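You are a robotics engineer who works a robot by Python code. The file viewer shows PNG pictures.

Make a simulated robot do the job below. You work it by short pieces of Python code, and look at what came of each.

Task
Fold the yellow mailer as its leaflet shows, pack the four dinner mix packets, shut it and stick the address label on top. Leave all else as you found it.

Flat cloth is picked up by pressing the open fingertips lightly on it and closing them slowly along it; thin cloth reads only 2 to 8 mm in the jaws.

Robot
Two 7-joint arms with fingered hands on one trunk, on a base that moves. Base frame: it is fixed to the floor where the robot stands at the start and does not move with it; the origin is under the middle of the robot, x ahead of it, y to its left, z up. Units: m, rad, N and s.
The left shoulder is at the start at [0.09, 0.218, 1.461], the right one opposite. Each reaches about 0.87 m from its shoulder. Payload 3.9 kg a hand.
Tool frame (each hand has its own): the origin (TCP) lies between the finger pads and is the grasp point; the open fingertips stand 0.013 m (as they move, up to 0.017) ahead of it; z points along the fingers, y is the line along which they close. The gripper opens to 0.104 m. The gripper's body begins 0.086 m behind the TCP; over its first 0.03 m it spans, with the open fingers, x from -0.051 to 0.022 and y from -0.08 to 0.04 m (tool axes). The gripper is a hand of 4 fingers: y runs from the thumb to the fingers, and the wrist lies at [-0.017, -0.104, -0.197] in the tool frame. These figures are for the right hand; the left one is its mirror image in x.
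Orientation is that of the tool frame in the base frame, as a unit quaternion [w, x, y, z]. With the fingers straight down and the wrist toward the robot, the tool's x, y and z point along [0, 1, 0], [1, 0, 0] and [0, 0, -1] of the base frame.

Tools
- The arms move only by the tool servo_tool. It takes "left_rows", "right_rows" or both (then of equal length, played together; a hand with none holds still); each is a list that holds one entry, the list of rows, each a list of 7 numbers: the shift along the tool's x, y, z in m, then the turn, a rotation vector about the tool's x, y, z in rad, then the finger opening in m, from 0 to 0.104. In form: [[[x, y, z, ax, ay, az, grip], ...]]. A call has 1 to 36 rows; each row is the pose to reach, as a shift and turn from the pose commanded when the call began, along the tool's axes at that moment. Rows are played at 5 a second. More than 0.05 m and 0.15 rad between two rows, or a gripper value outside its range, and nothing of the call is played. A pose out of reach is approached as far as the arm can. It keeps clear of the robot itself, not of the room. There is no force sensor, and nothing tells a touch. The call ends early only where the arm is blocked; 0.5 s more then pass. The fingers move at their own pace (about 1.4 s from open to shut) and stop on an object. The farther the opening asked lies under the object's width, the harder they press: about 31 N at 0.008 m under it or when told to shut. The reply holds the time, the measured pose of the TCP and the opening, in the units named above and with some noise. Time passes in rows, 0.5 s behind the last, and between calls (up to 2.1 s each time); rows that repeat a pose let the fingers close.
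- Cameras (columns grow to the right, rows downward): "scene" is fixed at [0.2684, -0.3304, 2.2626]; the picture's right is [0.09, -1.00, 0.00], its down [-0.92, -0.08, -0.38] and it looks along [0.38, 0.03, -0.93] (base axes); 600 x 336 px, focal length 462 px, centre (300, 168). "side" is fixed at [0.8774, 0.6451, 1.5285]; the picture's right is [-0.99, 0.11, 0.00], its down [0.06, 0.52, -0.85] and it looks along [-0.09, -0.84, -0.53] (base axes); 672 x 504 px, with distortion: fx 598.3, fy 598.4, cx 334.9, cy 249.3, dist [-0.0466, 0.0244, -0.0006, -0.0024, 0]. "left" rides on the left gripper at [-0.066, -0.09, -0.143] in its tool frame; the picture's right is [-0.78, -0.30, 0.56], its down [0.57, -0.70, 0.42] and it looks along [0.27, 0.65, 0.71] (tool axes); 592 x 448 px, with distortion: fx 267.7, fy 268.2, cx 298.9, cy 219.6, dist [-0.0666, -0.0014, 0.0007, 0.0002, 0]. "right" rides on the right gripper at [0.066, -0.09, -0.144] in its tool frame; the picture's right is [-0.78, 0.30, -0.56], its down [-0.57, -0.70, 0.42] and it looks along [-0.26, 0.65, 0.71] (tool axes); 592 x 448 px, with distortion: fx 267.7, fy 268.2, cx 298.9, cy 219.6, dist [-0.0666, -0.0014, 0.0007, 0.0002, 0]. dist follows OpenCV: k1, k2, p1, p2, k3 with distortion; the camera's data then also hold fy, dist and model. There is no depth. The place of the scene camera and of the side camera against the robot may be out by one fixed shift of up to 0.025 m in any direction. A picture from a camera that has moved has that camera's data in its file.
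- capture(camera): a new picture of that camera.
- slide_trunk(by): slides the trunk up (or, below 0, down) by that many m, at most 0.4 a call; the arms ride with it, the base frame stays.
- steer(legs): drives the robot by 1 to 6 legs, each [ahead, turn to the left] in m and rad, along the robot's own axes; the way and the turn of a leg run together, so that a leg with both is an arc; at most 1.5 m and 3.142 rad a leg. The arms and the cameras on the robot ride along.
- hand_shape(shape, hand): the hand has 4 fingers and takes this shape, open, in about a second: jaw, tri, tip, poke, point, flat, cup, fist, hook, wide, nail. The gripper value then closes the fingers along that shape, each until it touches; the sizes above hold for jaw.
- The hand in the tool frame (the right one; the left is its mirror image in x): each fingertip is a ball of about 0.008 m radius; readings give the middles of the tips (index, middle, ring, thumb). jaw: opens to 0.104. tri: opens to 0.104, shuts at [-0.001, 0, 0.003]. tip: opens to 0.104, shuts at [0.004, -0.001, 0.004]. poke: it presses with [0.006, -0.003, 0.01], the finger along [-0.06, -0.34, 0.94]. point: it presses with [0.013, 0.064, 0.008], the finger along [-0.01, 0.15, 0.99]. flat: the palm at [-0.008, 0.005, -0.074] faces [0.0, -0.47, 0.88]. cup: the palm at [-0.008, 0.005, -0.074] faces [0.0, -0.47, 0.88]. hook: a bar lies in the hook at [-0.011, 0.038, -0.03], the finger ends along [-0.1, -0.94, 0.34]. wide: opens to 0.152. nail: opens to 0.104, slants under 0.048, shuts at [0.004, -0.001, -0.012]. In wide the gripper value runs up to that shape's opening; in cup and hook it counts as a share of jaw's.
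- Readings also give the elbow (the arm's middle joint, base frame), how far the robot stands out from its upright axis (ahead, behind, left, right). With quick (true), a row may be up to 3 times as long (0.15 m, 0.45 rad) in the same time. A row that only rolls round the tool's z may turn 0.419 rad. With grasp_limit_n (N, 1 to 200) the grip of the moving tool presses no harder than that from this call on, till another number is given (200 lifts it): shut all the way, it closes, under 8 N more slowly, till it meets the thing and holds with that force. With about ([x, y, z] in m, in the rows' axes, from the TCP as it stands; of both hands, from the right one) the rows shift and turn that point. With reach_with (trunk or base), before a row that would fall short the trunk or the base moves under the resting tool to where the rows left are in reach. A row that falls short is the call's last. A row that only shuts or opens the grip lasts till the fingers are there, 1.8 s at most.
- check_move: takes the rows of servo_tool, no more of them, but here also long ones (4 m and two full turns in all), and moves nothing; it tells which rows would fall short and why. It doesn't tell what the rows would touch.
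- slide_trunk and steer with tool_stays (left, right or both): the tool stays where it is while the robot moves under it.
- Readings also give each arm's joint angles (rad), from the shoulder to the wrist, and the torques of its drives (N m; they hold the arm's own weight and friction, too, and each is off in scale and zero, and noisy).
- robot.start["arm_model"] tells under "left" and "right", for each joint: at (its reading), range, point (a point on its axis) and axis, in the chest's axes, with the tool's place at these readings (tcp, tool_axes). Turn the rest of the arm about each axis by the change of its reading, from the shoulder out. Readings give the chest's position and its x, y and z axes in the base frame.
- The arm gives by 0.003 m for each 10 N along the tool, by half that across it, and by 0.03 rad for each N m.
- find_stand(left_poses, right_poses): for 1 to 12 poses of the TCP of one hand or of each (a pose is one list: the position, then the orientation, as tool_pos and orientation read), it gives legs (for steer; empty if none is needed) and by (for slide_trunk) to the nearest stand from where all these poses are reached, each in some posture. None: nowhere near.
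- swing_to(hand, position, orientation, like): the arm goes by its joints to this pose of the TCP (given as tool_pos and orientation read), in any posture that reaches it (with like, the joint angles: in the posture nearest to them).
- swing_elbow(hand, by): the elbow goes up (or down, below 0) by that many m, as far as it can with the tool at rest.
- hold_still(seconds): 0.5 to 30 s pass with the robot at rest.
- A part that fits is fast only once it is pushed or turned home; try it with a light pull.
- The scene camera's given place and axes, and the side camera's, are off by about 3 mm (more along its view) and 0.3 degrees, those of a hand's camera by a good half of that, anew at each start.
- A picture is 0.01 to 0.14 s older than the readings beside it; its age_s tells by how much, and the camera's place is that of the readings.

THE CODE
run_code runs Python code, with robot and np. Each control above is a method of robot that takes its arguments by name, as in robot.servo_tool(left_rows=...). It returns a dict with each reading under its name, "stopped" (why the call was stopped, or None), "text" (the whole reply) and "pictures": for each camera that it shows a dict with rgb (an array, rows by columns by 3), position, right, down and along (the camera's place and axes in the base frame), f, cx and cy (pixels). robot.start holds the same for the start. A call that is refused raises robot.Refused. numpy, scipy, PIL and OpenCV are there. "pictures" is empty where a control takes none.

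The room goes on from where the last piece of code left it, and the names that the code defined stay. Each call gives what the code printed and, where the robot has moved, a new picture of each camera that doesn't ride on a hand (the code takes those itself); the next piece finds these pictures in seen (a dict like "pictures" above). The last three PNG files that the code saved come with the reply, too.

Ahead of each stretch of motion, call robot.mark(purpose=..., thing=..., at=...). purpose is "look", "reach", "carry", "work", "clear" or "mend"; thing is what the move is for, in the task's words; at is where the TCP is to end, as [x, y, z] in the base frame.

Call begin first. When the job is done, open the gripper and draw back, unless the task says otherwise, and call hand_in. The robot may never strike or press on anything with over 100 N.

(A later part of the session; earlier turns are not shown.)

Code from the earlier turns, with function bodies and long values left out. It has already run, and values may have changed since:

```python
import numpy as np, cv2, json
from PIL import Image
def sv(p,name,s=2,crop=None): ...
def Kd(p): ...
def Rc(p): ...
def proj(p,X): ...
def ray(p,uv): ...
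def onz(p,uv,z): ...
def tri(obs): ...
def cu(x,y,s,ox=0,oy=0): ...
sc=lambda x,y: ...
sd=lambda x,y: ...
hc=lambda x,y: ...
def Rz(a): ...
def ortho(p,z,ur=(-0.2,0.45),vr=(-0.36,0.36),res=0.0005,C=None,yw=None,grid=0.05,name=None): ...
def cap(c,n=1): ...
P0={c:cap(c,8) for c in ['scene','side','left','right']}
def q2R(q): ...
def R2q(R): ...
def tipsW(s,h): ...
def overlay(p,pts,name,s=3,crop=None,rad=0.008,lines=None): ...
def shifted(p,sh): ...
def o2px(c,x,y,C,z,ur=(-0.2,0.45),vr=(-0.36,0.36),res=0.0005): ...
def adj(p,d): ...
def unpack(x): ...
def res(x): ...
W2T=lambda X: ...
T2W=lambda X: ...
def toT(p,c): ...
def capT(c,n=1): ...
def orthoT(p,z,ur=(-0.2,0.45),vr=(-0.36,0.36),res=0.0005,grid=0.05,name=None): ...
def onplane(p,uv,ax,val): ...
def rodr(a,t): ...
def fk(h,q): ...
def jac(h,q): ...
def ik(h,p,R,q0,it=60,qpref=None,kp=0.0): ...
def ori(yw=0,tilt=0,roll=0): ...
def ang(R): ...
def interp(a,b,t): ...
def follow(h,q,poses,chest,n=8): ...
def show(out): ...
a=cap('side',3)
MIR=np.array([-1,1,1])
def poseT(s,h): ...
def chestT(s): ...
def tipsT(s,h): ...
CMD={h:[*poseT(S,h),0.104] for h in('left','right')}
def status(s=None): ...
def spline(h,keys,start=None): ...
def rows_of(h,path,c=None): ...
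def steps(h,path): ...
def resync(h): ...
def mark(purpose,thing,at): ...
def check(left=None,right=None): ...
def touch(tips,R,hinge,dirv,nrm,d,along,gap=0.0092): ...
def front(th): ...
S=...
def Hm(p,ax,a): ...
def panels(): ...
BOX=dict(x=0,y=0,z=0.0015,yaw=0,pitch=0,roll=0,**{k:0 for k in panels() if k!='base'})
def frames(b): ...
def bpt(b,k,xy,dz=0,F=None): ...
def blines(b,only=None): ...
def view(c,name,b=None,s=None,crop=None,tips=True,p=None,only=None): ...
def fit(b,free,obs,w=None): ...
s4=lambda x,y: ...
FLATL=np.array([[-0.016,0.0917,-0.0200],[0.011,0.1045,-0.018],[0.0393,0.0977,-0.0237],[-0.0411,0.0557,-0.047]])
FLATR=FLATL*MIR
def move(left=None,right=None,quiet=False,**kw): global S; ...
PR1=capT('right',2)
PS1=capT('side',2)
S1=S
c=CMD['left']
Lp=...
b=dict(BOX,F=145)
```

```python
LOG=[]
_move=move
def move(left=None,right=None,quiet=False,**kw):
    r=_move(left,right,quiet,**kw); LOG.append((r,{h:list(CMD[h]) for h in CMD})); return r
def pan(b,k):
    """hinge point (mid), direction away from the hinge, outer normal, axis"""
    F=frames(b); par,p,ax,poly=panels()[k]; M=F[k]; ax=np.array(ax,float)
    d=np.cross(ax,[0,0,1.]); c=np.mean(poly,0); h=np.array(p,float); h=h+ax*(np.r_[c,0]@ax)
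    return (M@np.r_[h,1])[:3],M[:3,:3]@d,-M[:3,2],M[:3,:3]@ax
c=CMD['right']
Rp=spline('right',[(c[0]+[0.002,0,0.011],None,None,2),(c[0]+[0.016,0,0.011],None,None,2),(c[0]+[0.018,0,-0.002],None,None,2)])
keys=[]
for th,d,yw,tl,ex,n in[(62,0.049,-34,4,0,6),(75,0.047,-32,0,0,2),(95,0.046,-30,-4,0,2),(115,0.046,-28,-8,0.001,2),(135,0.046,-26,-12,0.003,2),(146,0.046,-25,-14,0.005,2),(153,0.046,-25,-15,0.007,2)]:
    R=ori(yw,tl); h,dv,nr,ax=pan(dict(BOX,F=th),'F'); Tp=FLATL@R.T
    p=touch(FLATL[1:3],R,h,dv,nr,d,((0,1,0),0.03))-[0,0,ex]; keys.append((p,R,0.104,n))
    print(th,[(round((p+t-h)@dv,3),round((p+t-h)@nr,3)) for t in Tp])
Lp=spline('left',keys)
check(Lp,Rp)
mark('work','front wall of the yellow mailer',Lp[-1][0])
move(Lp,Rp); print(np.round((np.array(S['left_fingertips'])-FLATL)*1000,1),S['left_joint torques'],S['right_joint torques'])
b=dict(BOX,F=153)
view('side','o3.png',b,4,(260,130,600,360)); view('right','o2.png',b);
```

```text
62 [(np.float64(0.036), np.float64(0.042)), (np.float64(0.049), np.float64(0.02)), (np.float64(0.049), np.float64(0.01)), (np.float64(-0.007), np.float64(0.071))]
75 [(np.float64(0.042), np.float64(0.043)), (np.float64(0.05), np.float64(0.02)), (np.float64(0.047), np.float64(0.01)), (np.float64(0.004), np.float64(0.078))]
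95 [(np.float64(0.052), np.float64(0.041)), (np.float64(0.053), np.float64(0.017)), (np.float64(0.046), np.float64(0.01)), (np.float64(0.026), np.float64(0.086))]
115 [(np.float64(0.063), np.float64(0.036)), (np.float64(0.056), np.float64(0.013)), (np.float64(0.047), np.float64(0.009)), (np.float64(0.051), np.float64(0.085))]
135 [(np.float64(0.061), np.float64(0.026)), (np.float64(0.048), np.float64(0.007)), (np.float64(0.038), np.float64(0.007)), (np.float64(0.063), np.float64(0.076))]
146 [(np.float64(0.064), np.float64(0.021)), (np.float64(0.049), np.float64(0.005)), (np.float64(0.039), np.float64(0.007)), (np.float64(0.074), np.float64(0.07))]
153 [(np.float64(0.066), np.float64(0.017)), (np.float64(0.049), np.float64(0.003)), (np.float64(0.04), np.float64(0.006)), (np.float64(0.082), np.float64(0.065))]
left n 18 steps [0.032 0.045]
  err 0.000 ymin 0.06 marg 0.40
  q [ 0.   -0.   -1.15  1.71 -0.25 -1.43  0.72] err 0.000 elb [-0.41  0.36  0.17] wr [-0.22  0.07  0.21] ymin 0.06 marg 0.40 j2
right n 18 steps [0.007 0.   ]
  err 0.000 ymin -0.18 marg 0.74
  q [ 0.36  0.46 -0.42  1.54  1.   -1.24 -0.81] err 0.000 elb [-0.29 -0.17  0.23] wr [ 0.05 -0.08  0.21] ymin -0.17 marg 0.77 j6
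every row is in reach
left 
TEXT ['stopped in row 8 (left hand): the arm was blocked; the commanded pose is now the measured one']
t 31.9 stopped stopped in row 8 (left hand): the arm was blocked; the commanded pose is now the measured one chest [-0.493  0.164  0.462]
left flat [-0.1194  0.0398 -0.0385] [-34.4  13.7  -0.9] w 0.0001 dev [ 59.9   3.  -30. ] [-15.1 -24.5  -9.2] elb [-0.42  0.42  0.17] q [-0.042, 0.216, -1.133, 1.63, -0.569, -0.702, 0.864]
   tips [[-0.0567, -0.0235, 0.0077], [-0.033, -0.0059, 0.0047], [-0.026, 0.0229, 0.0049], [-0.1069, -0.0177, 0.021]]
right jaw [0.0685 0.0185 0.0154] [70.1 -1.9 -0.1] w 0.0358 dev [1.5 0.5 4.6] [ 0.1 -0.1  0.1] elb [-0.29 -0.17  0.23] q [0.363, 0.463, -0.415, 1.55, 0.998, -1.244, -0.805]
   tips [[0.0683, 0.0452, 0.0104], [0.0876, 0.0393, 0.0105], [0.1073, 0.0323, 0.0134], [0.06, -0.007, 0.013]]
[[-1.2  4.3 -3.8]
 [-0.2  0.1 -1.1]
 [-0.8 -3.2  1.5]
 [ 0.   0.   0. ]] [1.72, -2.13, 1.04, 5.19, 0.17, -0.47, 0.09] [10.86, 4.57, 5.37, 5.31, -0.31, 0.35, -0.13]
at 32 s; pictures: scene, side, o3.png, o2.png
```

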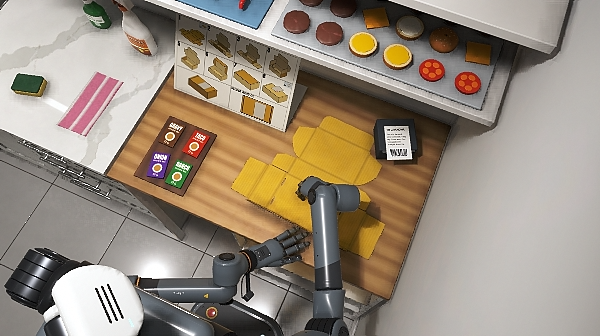

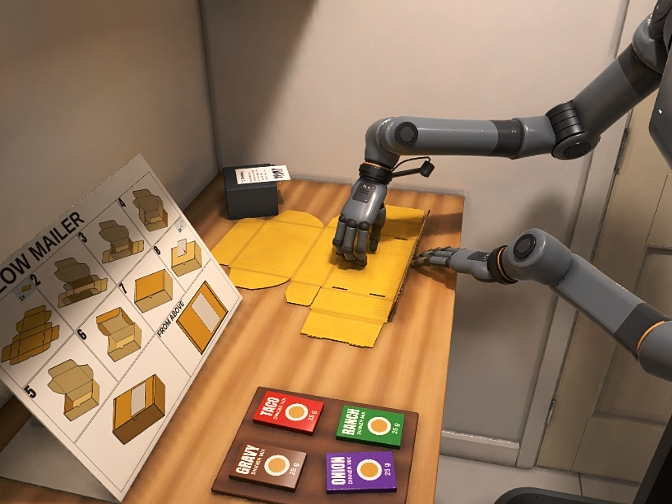

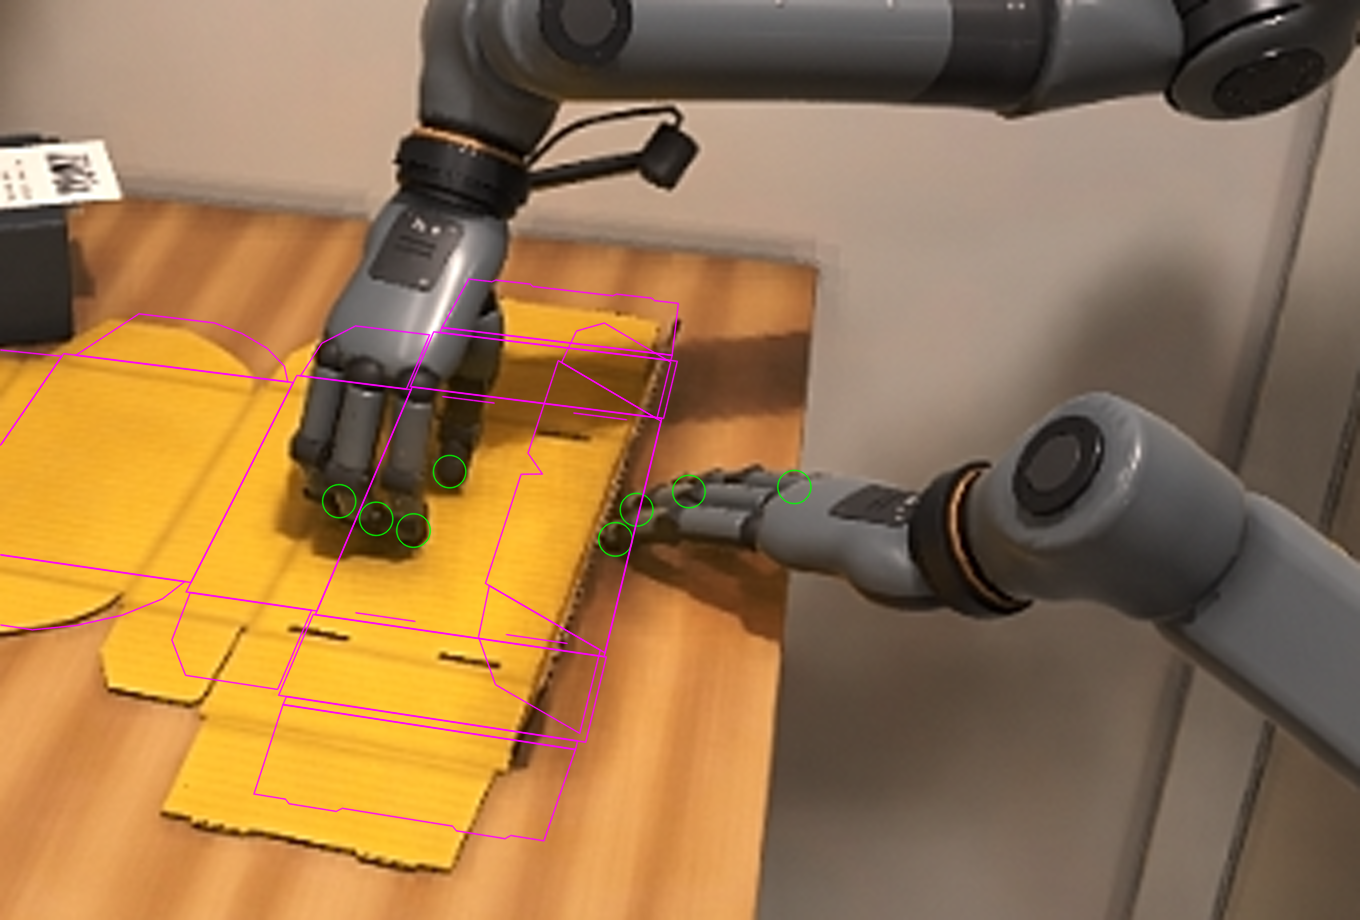

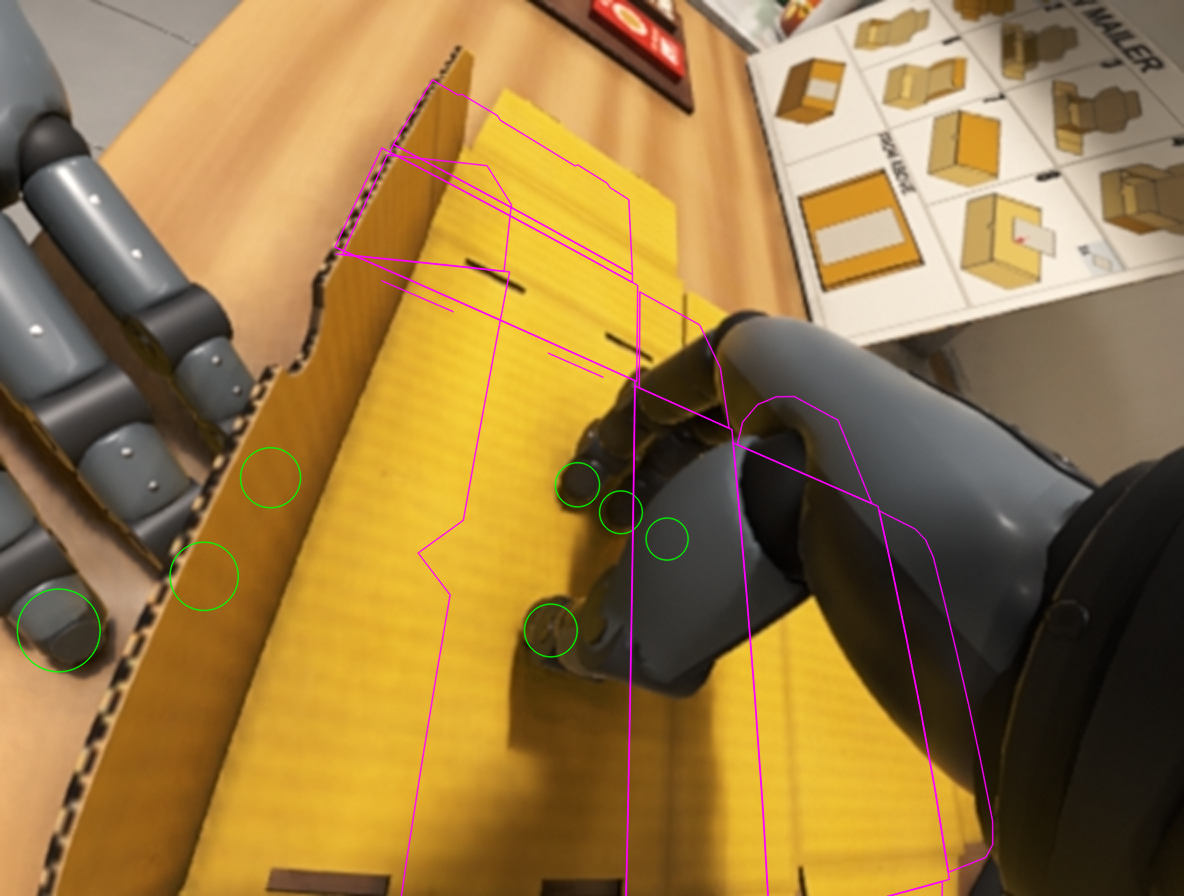

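```python
resync('left'); CMD['right']=list(Rp[7])
def pan(b,k):
    F=frames(b); par,p,ax,poly=panels()[k]; M=F[k]; ax=np.array(ax,float)
    d=np.cross([0,0,1.],ax); c=np.mean(poly,0); h=np.array(p,float); h=h+ax*(np.r_[c,0]@ax)
    assert (np.r_[c,0]-h)@d>0
    return (M@np.r_[h,1])[:3],M[:3,:3]@d,-M[:3,2],M[:3,:3]@ax
for k in panels():
    if k!='base': pan(BOX,k)
print(np.round(pan(dict(BOX,F=120),'F'),3))
fit(BOX,['x','y','yaw','F'],[('right','F',(-0.129,0.011),hc(327,260)),('right','F',(-0.129,-0.011),hc(270,368)),('right','eFL',(-0.1245,0.143),hc(459,47)),
 ('side','base',(0.035,0.102),s4(319,633)),('side','base',(-0.035,0.102),s4(469,660)),('side','base',(-0.035,-0.102),s4(563,435)),('side','IL',(0.0605,0.2385),s4(161,812)),('side','IL',(-0.0605,0.2385),s4(452,869)),('right','base',(-0.035,0.102),hc(495,276)),('right','base',(-0.035,-0.102),hc(329,882))])
a=cap('scene',3)['rgb']; b_=P0['scene']['rgb']
sv(np.hstack([a[100:200,330:440],b_[100:200,330:440]]),'o1.png',6)
view('scene','o2.png',BOX,5,(210,100,440,290)); print(S['text'])
```

```text
Traceback (most recent call last):
  File "code25", line 2, in <module>
    resync('left'); CMD['right']=list(Rp[7])
                                      ~~^^^
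IndexError: list index out of range
at 32 s; pictures: none, as the robot has not moved
```

```python
def pan(b,k):
    F=frames(b); par,p,ax,poly=panels()[k]; M=F[k]; ax=np.array(ax,float)
    d=np.cross([0,0,1.],ax); c=np.mean(poly,0); h=np.array(p,float); h=h+ax*(np.r_[c,0]@ax)
    assert (np.r_[c,0]-h)@d>0
    return (M@np.r_[h,1])[:3],M[:3,:3]@d,-M[:3,2],M[:3,:3]@ax
for k in panels():
    if k!='base': pan(BOX,k)
print(np.round(pan(dict(BOX,F=120),'F'),3))
fit(BOX,['x','y','yaw','F'],[('right','F',(-0.129,0.011),hc(327,260)),('right','F',(-0.129,-0.011),hc(270,368)),('right','eFL',(-0.1245,0.143),hc(459,47)),
 ('side','base',(0.035,0.102),s4(319,633)),('side','base',(-0.035,0.102),s4(469,660)),('side','base',(-0.035,-0.102),s4(563,435)),('side','IL',(0.0605,0.2385),s4(161,812)),('side','IL',(-0.0605,0.2385),s4(452,869)),('right','base',(-0.035,0.102),hc(495,276)),('right','base',(-0.035,-0.102),hc(329,882))])
a=cap('scene',3)['rgb']; b_=P0['scene']['rgb']
sv(np.hstack([a[100:200,330:440],b_[100:200,330:440]]),'o1.png',6)
view('scene','o2.png',BOX,5,(210,100,440,290)); print(S['text'])
```

```text
[[-0.034  0.006  0.002]
 [ 0.5   -0.011  0.866]
 [-0.866  0.019  0.5  ]
 [ 0.022  1.     0.   ]]
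{'x': 0.054, 'y': 0.0285, 'yaw': -4.3, 'F': 73.9} res [12.3  2.1  0.7  0.8  0.9  0.6  0.2  0.8  1.5  0.4]
clock: 31.9
left_tool_pos: [0.5419, -0.2385, 0.8625]
left_orientation: [0.116, 0.943, 0.311, 0.03]
left_width: 0.0001
left_shape: flat
left_fingertips: [[-0.0172, 0.096, -0.0238], [0.0108, 0.1046, -0.0191], [0.0385, 0.0945, -0.0222], [-0.0411, 0.0557, -0.047]]
left_joint angles: [-0.042, 0.216, -1.133, 1.63, -0.569, -0.702, 0.864]
left_joint torques: [1.72, -2.13, 1.04, 5.19, 0.17, -0.47, 0.09]
left_elbow: [0.3806, 0.2218, 1.0735]
right_tool_pos: [0.7127, -0.3197, 0.9164]
right_orientation: [-0.005, 0.333, 0.943, -0.016]
right_width: 0.0358
right_shape: jaw
right_fingertips: [[0.0093, 0.0252, 0.0041], [-0.0109, 0.0262, 0.004], [-0.0318, 0.0262, 0.0012], [-0.0007, -0.0268, 0.0033]]
right_joint angles: [0.363, 0.463, -0.415, 1.55, 0.998, -1.244, -0.805]
right_joint torques: [10.86, 4.57, 5.37, 5.31, -0.31, 0.35, -0.13]
right_elbow: [0.3153, -0.3812, 1.1275]
left joints allow a turn about the tool's z of: [2.618, -0.524]
right joints allow a turn about the tool's z of: [1.92, -2.443]
trunk travel left (down, up): [-0.816, 0.124]
robot x, y, heading: [0.2307, -0.0004, -0.335]
stands out: [0.622, 0.235, 0.328, 0.409]
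chest position: [0.2292, 0.0006, 1.3632]
chest axes: [[0.9446, -0.3283, 0.0009], [0.3283, 0.9446, -0.0001], [-0.0008, 0.0004, 1.0]]
stopped in row 8 (left hand): the arm was blocked; the commanded pose is now the measured one
at 32 s; pictures: o1.png, o2.png
```

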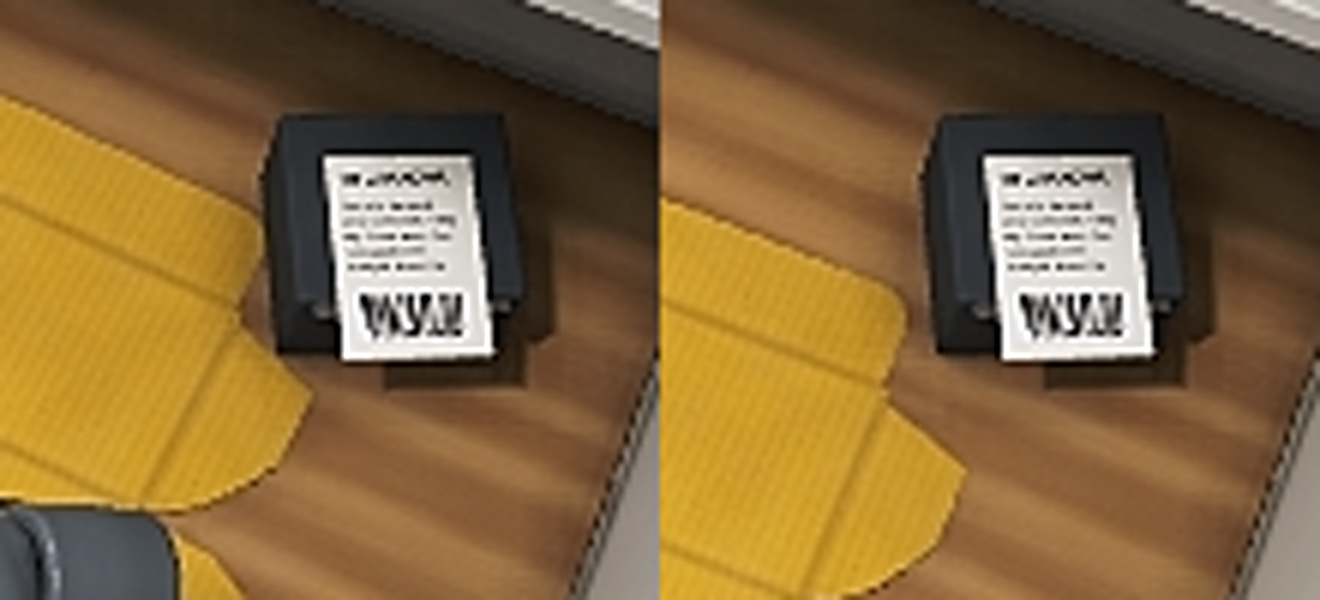

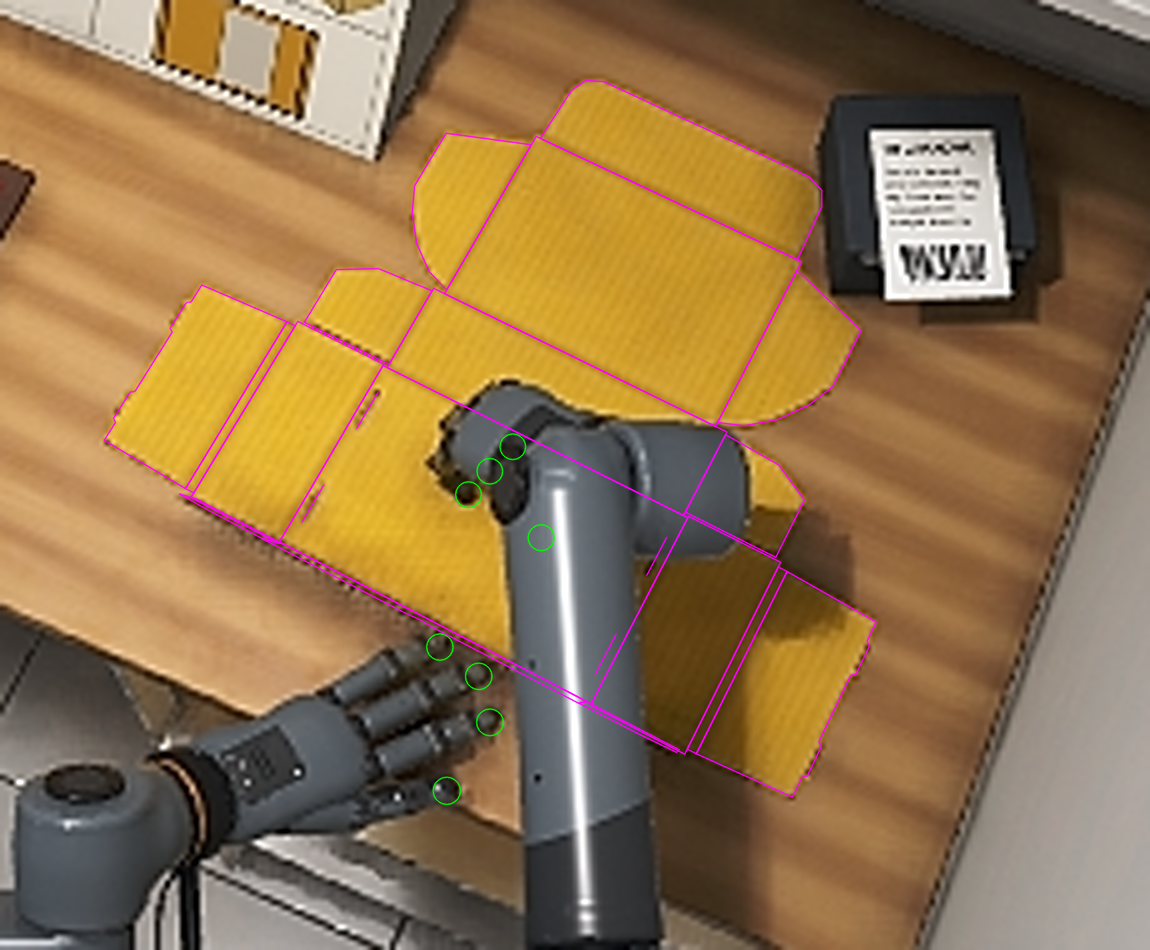

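```python
SHAPE={'left':'flat','right':'jaw'}
def hand_pts(h,shape,g=0.104):
    """spheres (name,xyz,r) in the tool frame; rough model"""
    xs=[0.012,-0.011,-0.034]; K=[np.array([x,y,z]) for x,y,z in[(0.012,0.022,-0.078),(-0.011,0.028,-0.078),(-0.033,0.022,-0.078)]]
    if shape=='flat':
        T=FLATR; mid=[(K[i]+T[i])/2+[0,0.003,-0.003] for i in range(3)]; tb=np.array([0.022,-0.025,-0.10]); tm=(tb+T[3])/2
    else:
        y=0.008+g/2; a=min(g/0.104,1)
        T=np.array([[0.007+0.005*a,y,0.004],[-0.011,y,0.004],[-0.03-0.005*a,y,0.0],[0,-y,0.003-0.002*a]])
        mid=[np.array([xs[i],0.042+0.02*a,-0.036-0.008*a]) for i in range(3)]; tb=np.array([0.0,-0.025,-0.09]); tm=np.array([0,-0.032-0.017*a,-0.038])
    P=[]
    for i,n in enumerate(['i','m','r']):
        P+=[(n+'tip',T[i],0.008),(n+'d',(T[i]+mid[i])/2,0.009),(n+'pip',mid[i],0.0105),(n+'p',(K[i]+mid[i])/2,0.0095),(n+'mcp',K[i],0.012)]
    P+=[('ttip',T[3],0.008),('td',(T[3]+tm)/2,0.010),('tm',tm,0.012),('tp',(tm+tb)/2,0.017),('tb',tb,0.02)]
    for x in(0.003,-0.028): P+=[('palm',np.array([x,-0.003,-0.092]),0.018),('palm',np.array([x,-0.03,-0.11]),0.023)]
    P+=[('flange',np.array([-0.017,-0.062,-0.14]),0.038),('wrist',np.array([-0.017,-0.104,-0.197]),0.052),('cam',np.array([0.069,-0.097,-0.151]),0.018),('cam',np.array([0.03,-0.085,-0.15]),0.012)]
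    m=MIR if h=='left' else 1
    return [(n,p*m,r) for n,p,r in P]
def dbox(X,c,hs,R=np.eye(3)):
    q=np.abs((X-np.array(c))@R)-np.array(hs); return np.linalg.norm(np.maximum(q,0),axis=-1)+np.minimum(q.max(-1),0)
LEAN=rodr(np.array([0,1.,0]),np.radians(25))
OBST={'table':((0.195,0.6,-0.02),(0.305,0.9,0.02)),'wall':((0,-0.40,0),(2,0.1,2)),'printer':((0.365,-0.14,0.037),(0.053,0.056,0.037),Rz(np.radians(25))),
 'leaflet':(np.array([0.257,0.39,0])+LEAN@np.array([0,0,0.16]),(0.003,0.2,0.16),LEAN),'board':((0.04,0.49,0.008),(0.115,0.09,0.009)),'shelf':((0.35,0.4,0.58),(0.17,0.8,0.03))}
def hand_w(h,ps,shape=None):
    H=hand_pts(h,shape or SHAPE[h],ps[2]); return [n for n,_,_ in H],np.array([p for _,p,_ in H])@ps[1].T+ps[0],np.array([r for _,_,r in H])
def dpanel(b,k,X,F=None):
    M=(F or frames(b))[k]; L=(X-M[:3,3])@M[:3,:3]; poly=np.float32(panels()[k][3])*1000
    d=np.array([max(0,-cv2.pointPolygonTest(poly,(float(x*1000),float(y*1000)),True))/1000 for x,y,_ in L]); return np.hypot(d,L[:,2])-0.00125
def clear(h,path,b=None,lim=0.02,shape=None):
    best={}
    for j,ps in enumerate(path):
        N,X,r=hand_w(h,ps,shape); dd={k:dbox(X,*o)-r for k,o in OBST.items()}
        if b is not None:
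            bb=b[j] if isinstance(b,list) else b; F=frames(bb); dd.update({k:dpanel(bb,k,X,F)-r for k in panels()})
        for k,d in dd.items():
            if d.min()<best.get(k,(lim,))[0]: best[k]=(d.min(),N[d.argmin()],j)
    print(' ',h,'near:',', '.join('%s %.0fmm(%s@%d)'%(k,v[0]*1000,v[1],v[2]) for k,v in best.items()))
    return best
def hh(Lp,Rp):
    n=max(len(Lp),len(Rp)); best=(9,)
    for j in range(n):
        Na,A,ra=hand_w('left',Lp[min(j,len(Lp)-1)]); Nb,B,rb=hand_w('right',Rp[min(j,len(Rp)-1)])
        d=np.linalg.norm(A[:,None]-B[None],axis=2)-ra[:,None]-rb[None]; i=np.unravel_index(d.argmin(),d.shape)
        if d.min()<best[0]: best=(round(d.min(),3),Na[i[0]],Nb[i[1]],j)
    print('  hand-hand',best)
def plan(Lp=None,Rp=None,b=None):
    check(Lp,Rp)
    if Lp: clear('left',Lp,b)
    if Rp: clear('right',Rp,b)
    hh(Lp or [CMD['left']],Rp or [CMD['right']])
def vhand(c,name,s=2,crop=None,p=None):
    p=p or capT(c,2); im=overlay(p,[],None,s,crop); ox,oy=crop[:2] if crop else (0,0)
    for h in('left','right'):
        N,X,r=hand_w(h,(*poseT(S,h),S[h+'_width']))
        for x,rr in zip(X,r):
            z=(x-p['position'])@p['along']
            if z>0.03 and proj(p,x)[0,0]>-5000: cv2.circle(im,tuple(int(a) for a in (proj(p,x)[0]-[ox,oy]+.5)*s),int(rr*p['f']/z*s),(0,255,0),1,cv2.LINE_AA)
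    Image.fromarray(im).save(name)
vhand('side','o1.png',4,(300,100,640,340))
c=CMD['right']
Rp=spline('right',[(c[0]+[0.001,0,0.012],None,None,2),(c[0]+[0.013,0.002,0.012],None,None,2),(c[0]+[0.014,0.002,0],None,None,2)])
keys=[(CMD['left'][0]+[-0.018,0.005,0.018],None,None,3)]
for th,d,yw,tl,ex,n in[(64,0.047,-36,6,0,4),(78,0.047,-35,0,0,2),(95,0.046,-34,-4,0,2),(115,0.046,-32,-8,0.001,2),(135,0.046,-30,-12,0.003,2),(146,0.046,-29,-14,0.005,2),(153,0.046,-29,-15,0.007,2)]:
    R=ori(yw,tl); h,dv,nr,ax=pan(dict(BOX,F=th),'F'); Tp=FLATL@R.T
    p=touch(FLATL[1:3],R,h,dv,nr,d,((0,1,0),0.052))-[0,0,ex]; keys.append((p,R,0.104,n))
    print(th,(p+Tp[1:3]).round(3).tolist(),[(round(float((p+t-h)@dv),3),round(float((p+t-h)@nr),3)) for t in Tp])
Lp=spline('left',keys)
plan(Lp,Rp); clear('right',Rp[-1:],dict(BOX,F=155));clear('right',Rp[-1:],dict(BOX,F=140));clear('left',Lp[:7],BOX);
```

```text
64 [[-0.052, 0.025, 0.035], [-0.041, 0.052, 0.04]] [(0.058, 0.043), (0.047, 0.02), (0.048, 0.01), (0.099, 0.074)]
78 [[-0.042, 0.025, 0.04], [-0.031, 0.052, 0.046]] [(0.051, 0.044), (0.043, 0.02), (0.047, 0.01), (0.086, 0.081)]
95 [[-0.028, 0.025, 0.042], [-0.017, 0.052, 0.048]] [(0.04, 0.043), (0.039, 0.018), (0.046, 0.011), (0.065, 0.087)]
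115 [[-0.011, 0.025, 0.039], [-0.001, 0.052, 0.046]] [(0.029, 0.037), (0.035, 0.014), (0.044, 0.01), (0.041, 0.087)]
135 [[0.004, 0.025, 0.031], [0.014, 0.052, 0.038]] [(0.02, 0.028), (0.033, 0.008), (0.043, 0.008), (0.017, 0.078)]
146 [[0.021, 0.025, 0.03], [0.03, 0.052, 0.037]] [(0.028, 0.021), (0.044, 0.005), (0.053, 0.007), (0.018, 0.071)]
153 [[0.024, 0.025, 0.024], [0.034, 0.052, 0.031]] [(0.026, 0.017), (0.043, 0.003), (0.053, 0.006), (0.01, 0.065)]
left n 19 steps [0.012 0.053]
  err 0.000 ymin 0.10 marg 0.45
  q [ 0.28  0.05 -0.96  1.7   0.05 -1.48  0.57] err 0.000 elb [-0.32  0.37  0.19] wr [-0.11  0.11  0.25] ymin 0.10 marg 0.45 j2
right n 19 steps [0.006 0.   ]
  err 0.000 ymin -0.17 marg 0.75
  q [ 0.4   0.45 -0.42  1.48  1.01 -1.23 -0.83] err 0.000 elb [-0.28 -0.16  0.23] wr [ 0.06 -0.08  0.21] ymin -0.16 marg 0.78 j6
every row is in reach
left 
  left near: table -2mm(itip@0)
  right near: table -2mm(itip@5)
  hand-hand (np.float64(0.034), 'rtip', 'id', 18)
  right near: table -2mm(itip@0), base -5mm(itip@0), F 18mm(td@0), B -1mm(rtip@0)
  right near: table -2mm(itip@0), base -5mm(itip@0), B -1mm(rtip@0)
  left near: table -2mm(itip@0), base 8mm(rtip@0), F 2mm(rtip@0)
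at 32 s; pictures: scene, side, o1.png
```

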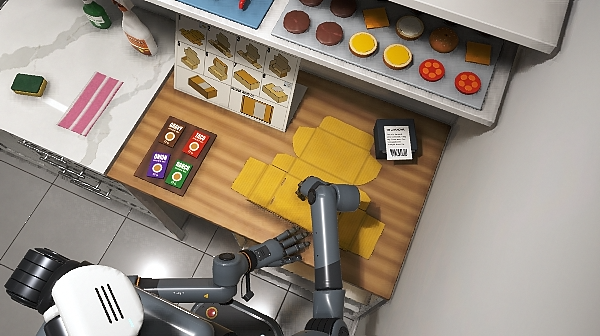

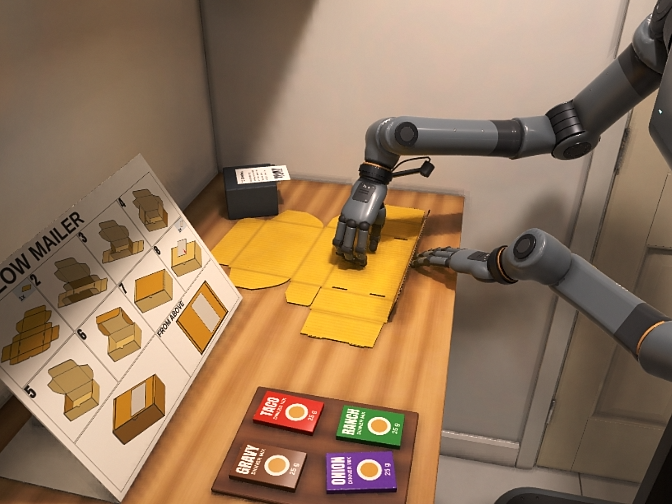

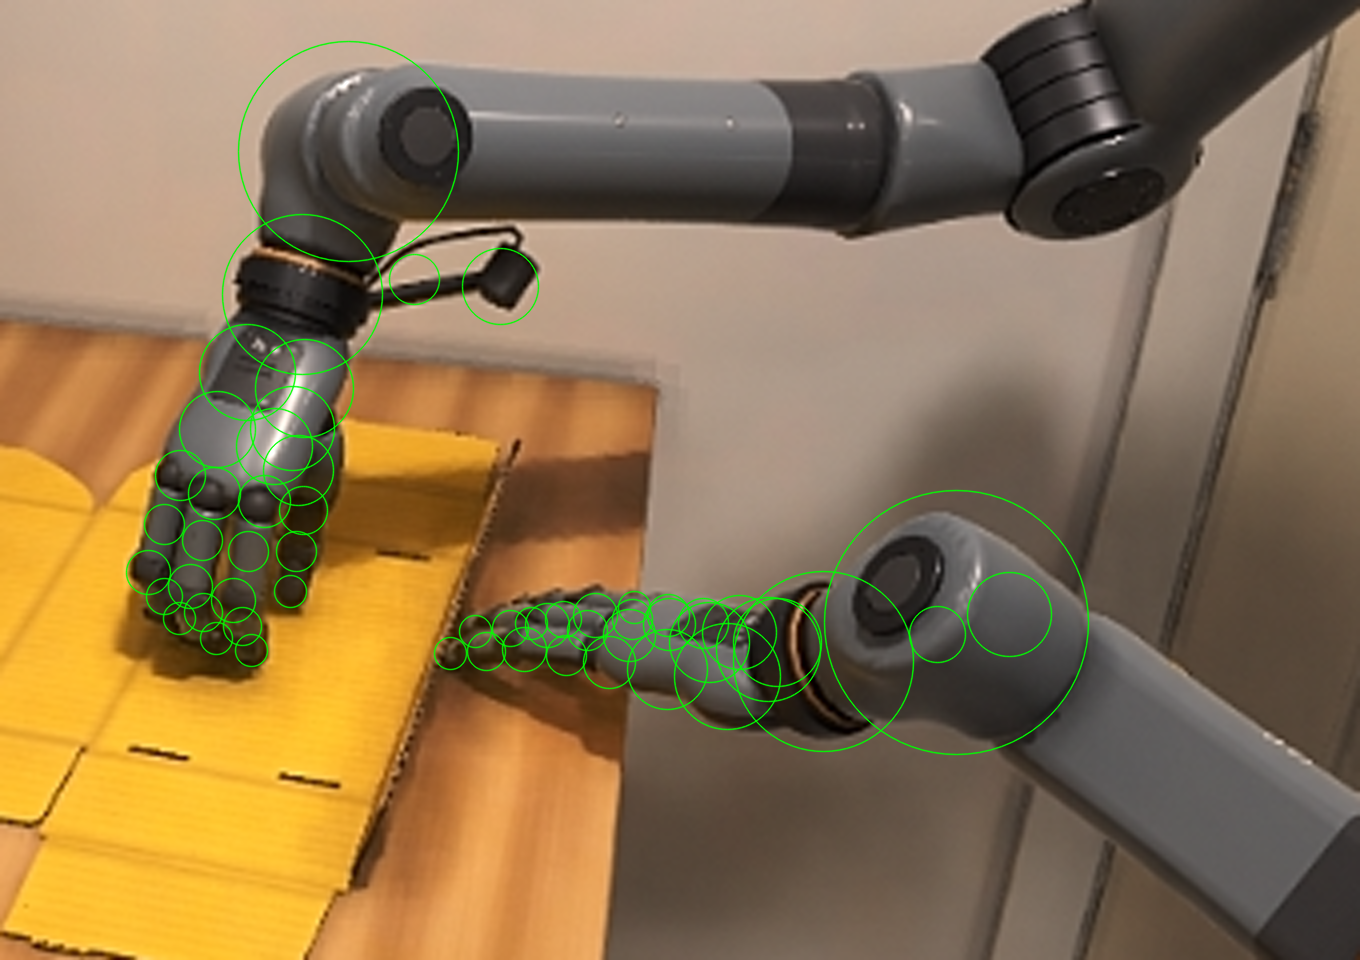

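```python
c=CMD['right']
Rp=spline('right',[(c[0]+[0.001,0,0.012],None,None,2),(c[0]+[0.013,0.002,0.012],None,None,2),(c[0]+[0.014,0.002,-0.002],None,None,2)])
keys=[(CMD['left'][0]+[-0.018,0.005,0.018],None,None,3)]
for th,d,yw,tl,ex,n in[(64,0.047,-33,6,0,4),(78,0.047,-30,0,0,2),(95,0.046,-28,-4,0,2),(115,0.045,-26,-8,0.001,2),(135,0.044,-24,-12,0.003,2),(146,0.044,-23,-14,0.005,2),(153,0.044,-23,-15,0.007,2)]:
    R=ori(yw,tl); h,dv,nr,ax=pan(dict(BOX,F=th),'F'); Tp=FLATL@R.T
    p=touch(FLATL[1:2] if th>130 else FLATL[1:3],R,h,dv,nr,d,((0,1,0),0.052)) if th<130 else h+d*dv+0.0092*nr+ax*0.012-Tp[1]
    if th<130: p[1]+=0.04-(p+Tp[1])[1]
    p=p-[0,0,ex]; keys.append((p,R,0.104,n))
    print(th,(p+Tp[1:3]).round(3).tolist(),[(round(float((p+t-h)@dv),3),round(float((p+t-h)@nr),3)) for t in Tp[1:3]])
Lp=spline('left',keys)
nb=clear('left',Lp[2:]); assert nb.get('table',(1,))[0]>0.005
mark('mend','front wall of the yellow mailer',Lp[-1][0])
move(Lp,Rp); print(np.round((np.array(S['left_fingertips'])-FLATL)*1000,1),S['left_joint torques'],S['right_joint torques'])
b=dict(BOX,F=153)
view('side','o3.png',b,4,(260,130,600,360)); view('right','o2.png',b);
```

```text
64 [[-0.05, 0.04, 0.035], [-0.041, 0.068, 0.04]] [(0.047, 0.02), (0.048, 0.011)]
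78 [[-0.039, 0.04, 0.04], [-0.031, 0.068, 0.046]] [(0.043, 0.019), (0.048, 0.012)]
95 [[-0.025, 0.04, 0.042], [-0.017, 0.068, 0.048]] [(0.039, 0.017), (0.046, 0.012)]
115 [[-0.009, 0.04, 0.039], [-0.002, 0.068, 0.045]] [(0.035, 0.013), (0.043, 0.011)]
135 [[0.013, 0.044, 0.036], [0.02, 0.072, 0.043]] [(0.042, 0.007), (0.05, 0.009)]
146 [[0.02, 0.043, 0.029], [0.026, 0.071, 0.036]] [(0.041, 0.005), (0.049, 0.009)]
153 [[0.023, 0.043, 0.023], [0.03, 0.071, 0.03]] [(0.041, 0.003), (0.048, 0.008)]
  left near: table 13mm(itip@0)
t 36.2 stopped None chest [-0.5    0.165  0.462]
left flat [-0.0863  0.0737  0.0364] [-23.5 -13.7   0.2] w 0.0001 dev [-8.3 -0.2  4.1] [-0.4 -1.2 -0.6] elb [-0.29  0.41  0.2 ] q [0.412, 0.213, -1.119, 1.784, 0.157, -1.477, 0.867]
   tips [[-0.0025, 0.0184, 0.0367], [0.0107, 0.0428, 0.0245], [0.0209, 0.0699, 0.0367], [-0.043, 0.0099, 0.0687]]
right jaw [0.078  0.022  0.0146] [70.1 -1.8 -0.5] w 0.0357 dev [-3.   2.   5.8] [ 0.  -0.6  0.1] elb [-0.28 -0.16  0.23] q [0.405, 0.447, -0.422, 1.478, 1.009, -1.229, -0.829]
   tips [[0.0789, 0.0488, 0.0097], [0.0972, 0.0428, 0.0099], [0.1168, 0.0357, 0.0129], [0.0695, -0.0035, 0.0121]]
[[-1.2  4.3 -3.8]
 [-0.6 -3.3  5.5]
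 [ 0.  -0.8 -0.2]
 [ 0.   0.   0. ]] [12.4, 0.76, 7.52, -0.42, -2.57, 0.95, 0.39] [10.39, 5.15, 4.82, 5.25, -0.21, -0.19, -0.13]
at 36 s; pictures: scene, side, o3.png, o2.png
```

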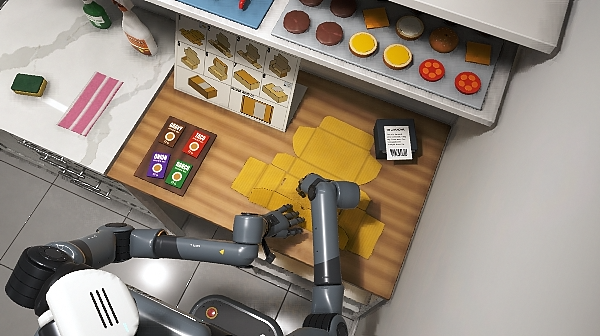

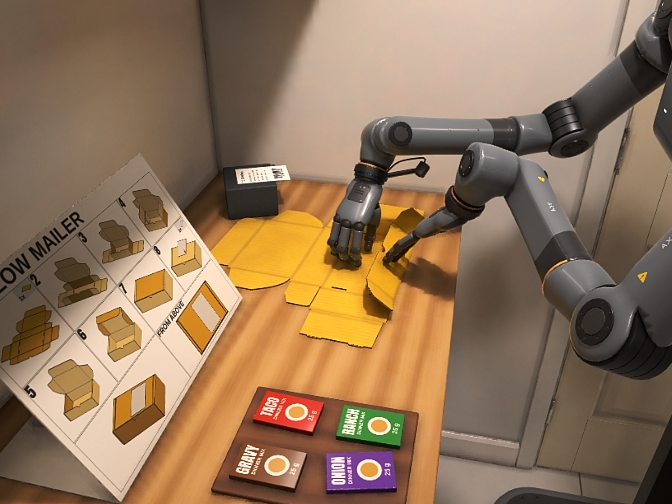

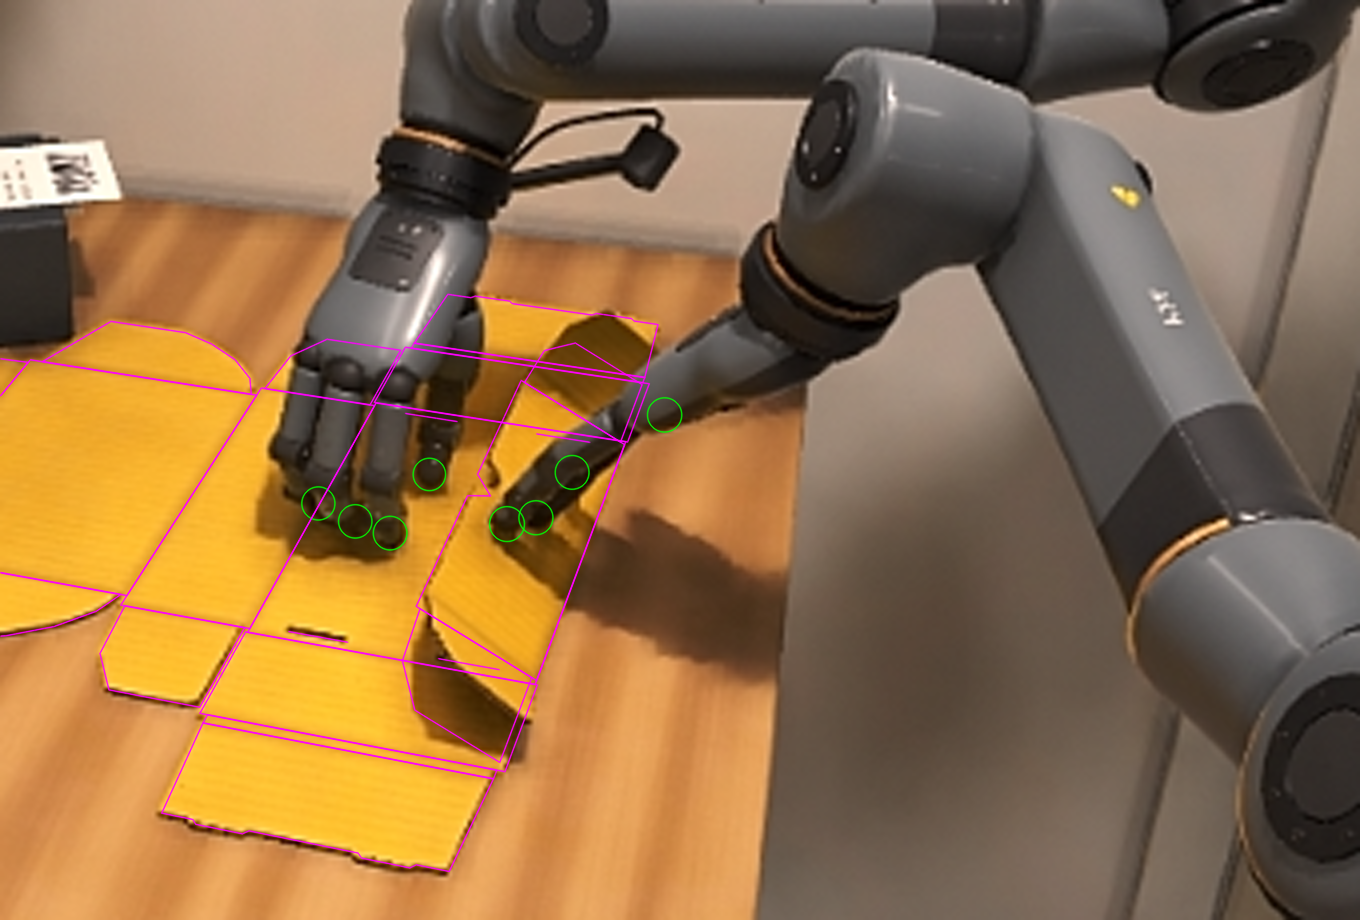

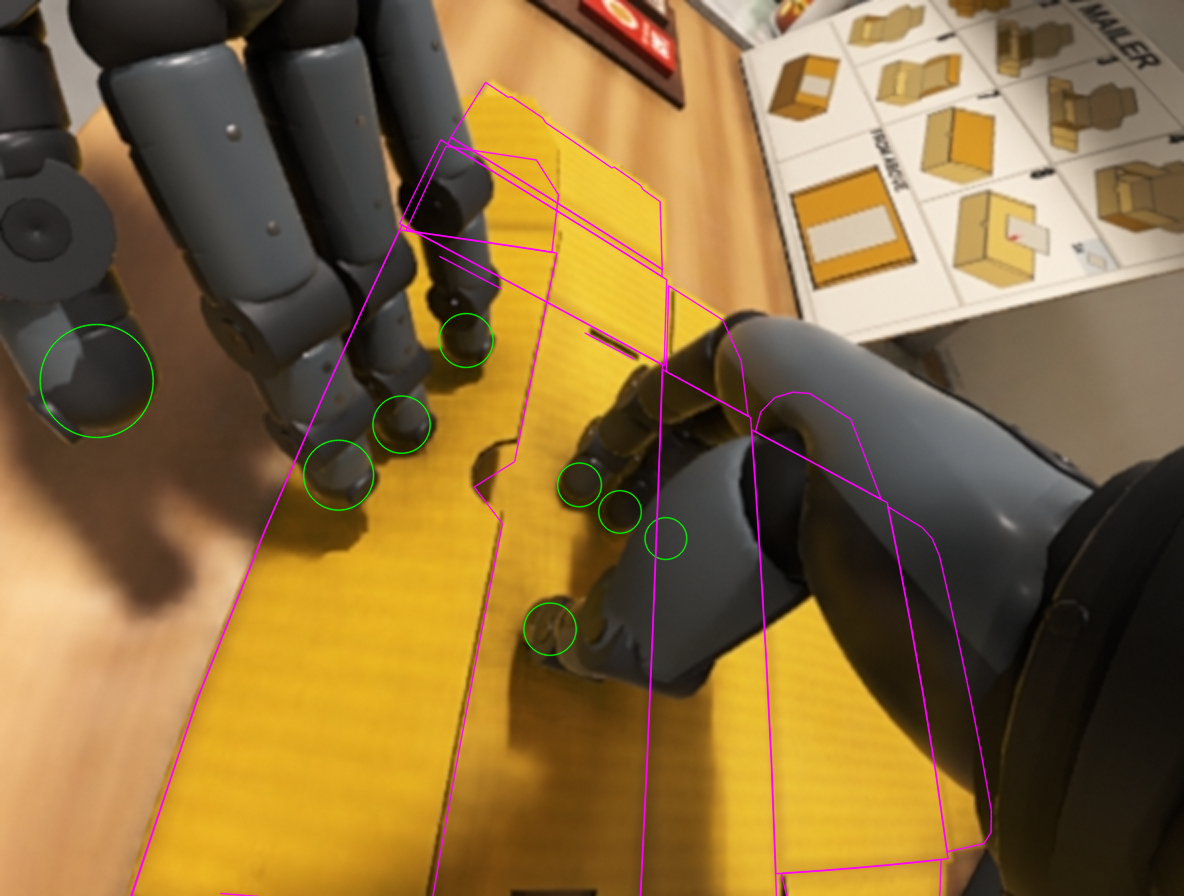

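```python
b=dict(BOX,F=147,eFL=-20)
fit(b,['F','eFL'],[('right','F',(-0.129,0.011),hc(517,440)),('right','F',(-0.129,-0.011),hc(501,512)),('right','F',(-0.129,0.105),hc(560,232)),('side','F',(-0.129,0.105),s4(427,597)),('side','eFL',(-0.069,0.167),s4(531,720))])
print(S['chest axes'],S['robot x, y, heading'])
c=CMD['left']
Lp=spline('left',[(c[0]+[-0.001,0,-0.006],None,None,2),(None,None,None,1)])
mark('work','front wall of the yellow mailer',Lp[-1][0])
move(Lp); print(np.round((np.array(S['left_fingertips'])-FLATL)*1000,1),S['left_joint torques'],S['right_joint torques'])
b=dict(BOX,F=153)
view('side','o3.png',b,4,(260,130,600,360)); view('right','o2.png',b);
```

```text
{'F': 144.4, 'eFL': -22.4} res [2.6 1.8 2.  1.1 1.5]
[[0.9448, -0.3277, 0.0059], [0.3277, 0.9448, -0.0016], [-0.005, 0.0034, 1.0]] [0.2305, -0.0003, -0.333]
t 37.3 stopped None chest [-0.499  0.166  0.463]
left flat [-0.0856  0.0733  0.0317] [-23.5 -13.3   0.2] w 0.0001 dev [-6.6 -0.6  5.4] [-0.5 -1.6 -0.6] elb [-0.27  0.42  0.21] q [0.454, 0.255, -1.166, 1.789, 0.183, -1.443, 0.927]
   tips [[-0.0018, 0.018, 0.0327], [0.0213, 0.0382, 0.035], [0.0216, 0.0695, 0.0328], [-0.0424, 0.0096, 0.0644]]
right jaw [0.077  0.0218 0.0163] [70.2 -1.7 -0.2] w 0.0356 dev [-4.   1.8  7.5] [ 0.2 -0.3  0.2] elb [-0.28 -0.16  0.23] q [0.405, 0.447, -0.422, 1.482, 1.012, -1.234, -0.827]
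   tips [[0.0779, 0.0486, 0.0115], [0.0961, 0.0426, 0.0116], [0.1158, 0.0356, 0.0144], [0.0686, -0.0038, 0.0138]]
[[ -1.2   4.3  -3.8]
 [ -0.5   3.8 -11. ]
 [  0.   -0.8  -0.2]
 [  0.    0.    0. ]] [11.2, 1.0, 6.78, -0.76, -1.64, 0.22, 0.41] [11.3, 6.35, 5.63, 4.53, -0.56, 0.17, -0.18]
at 37 s; pictures: scene, side, o3.png, o2.png
```

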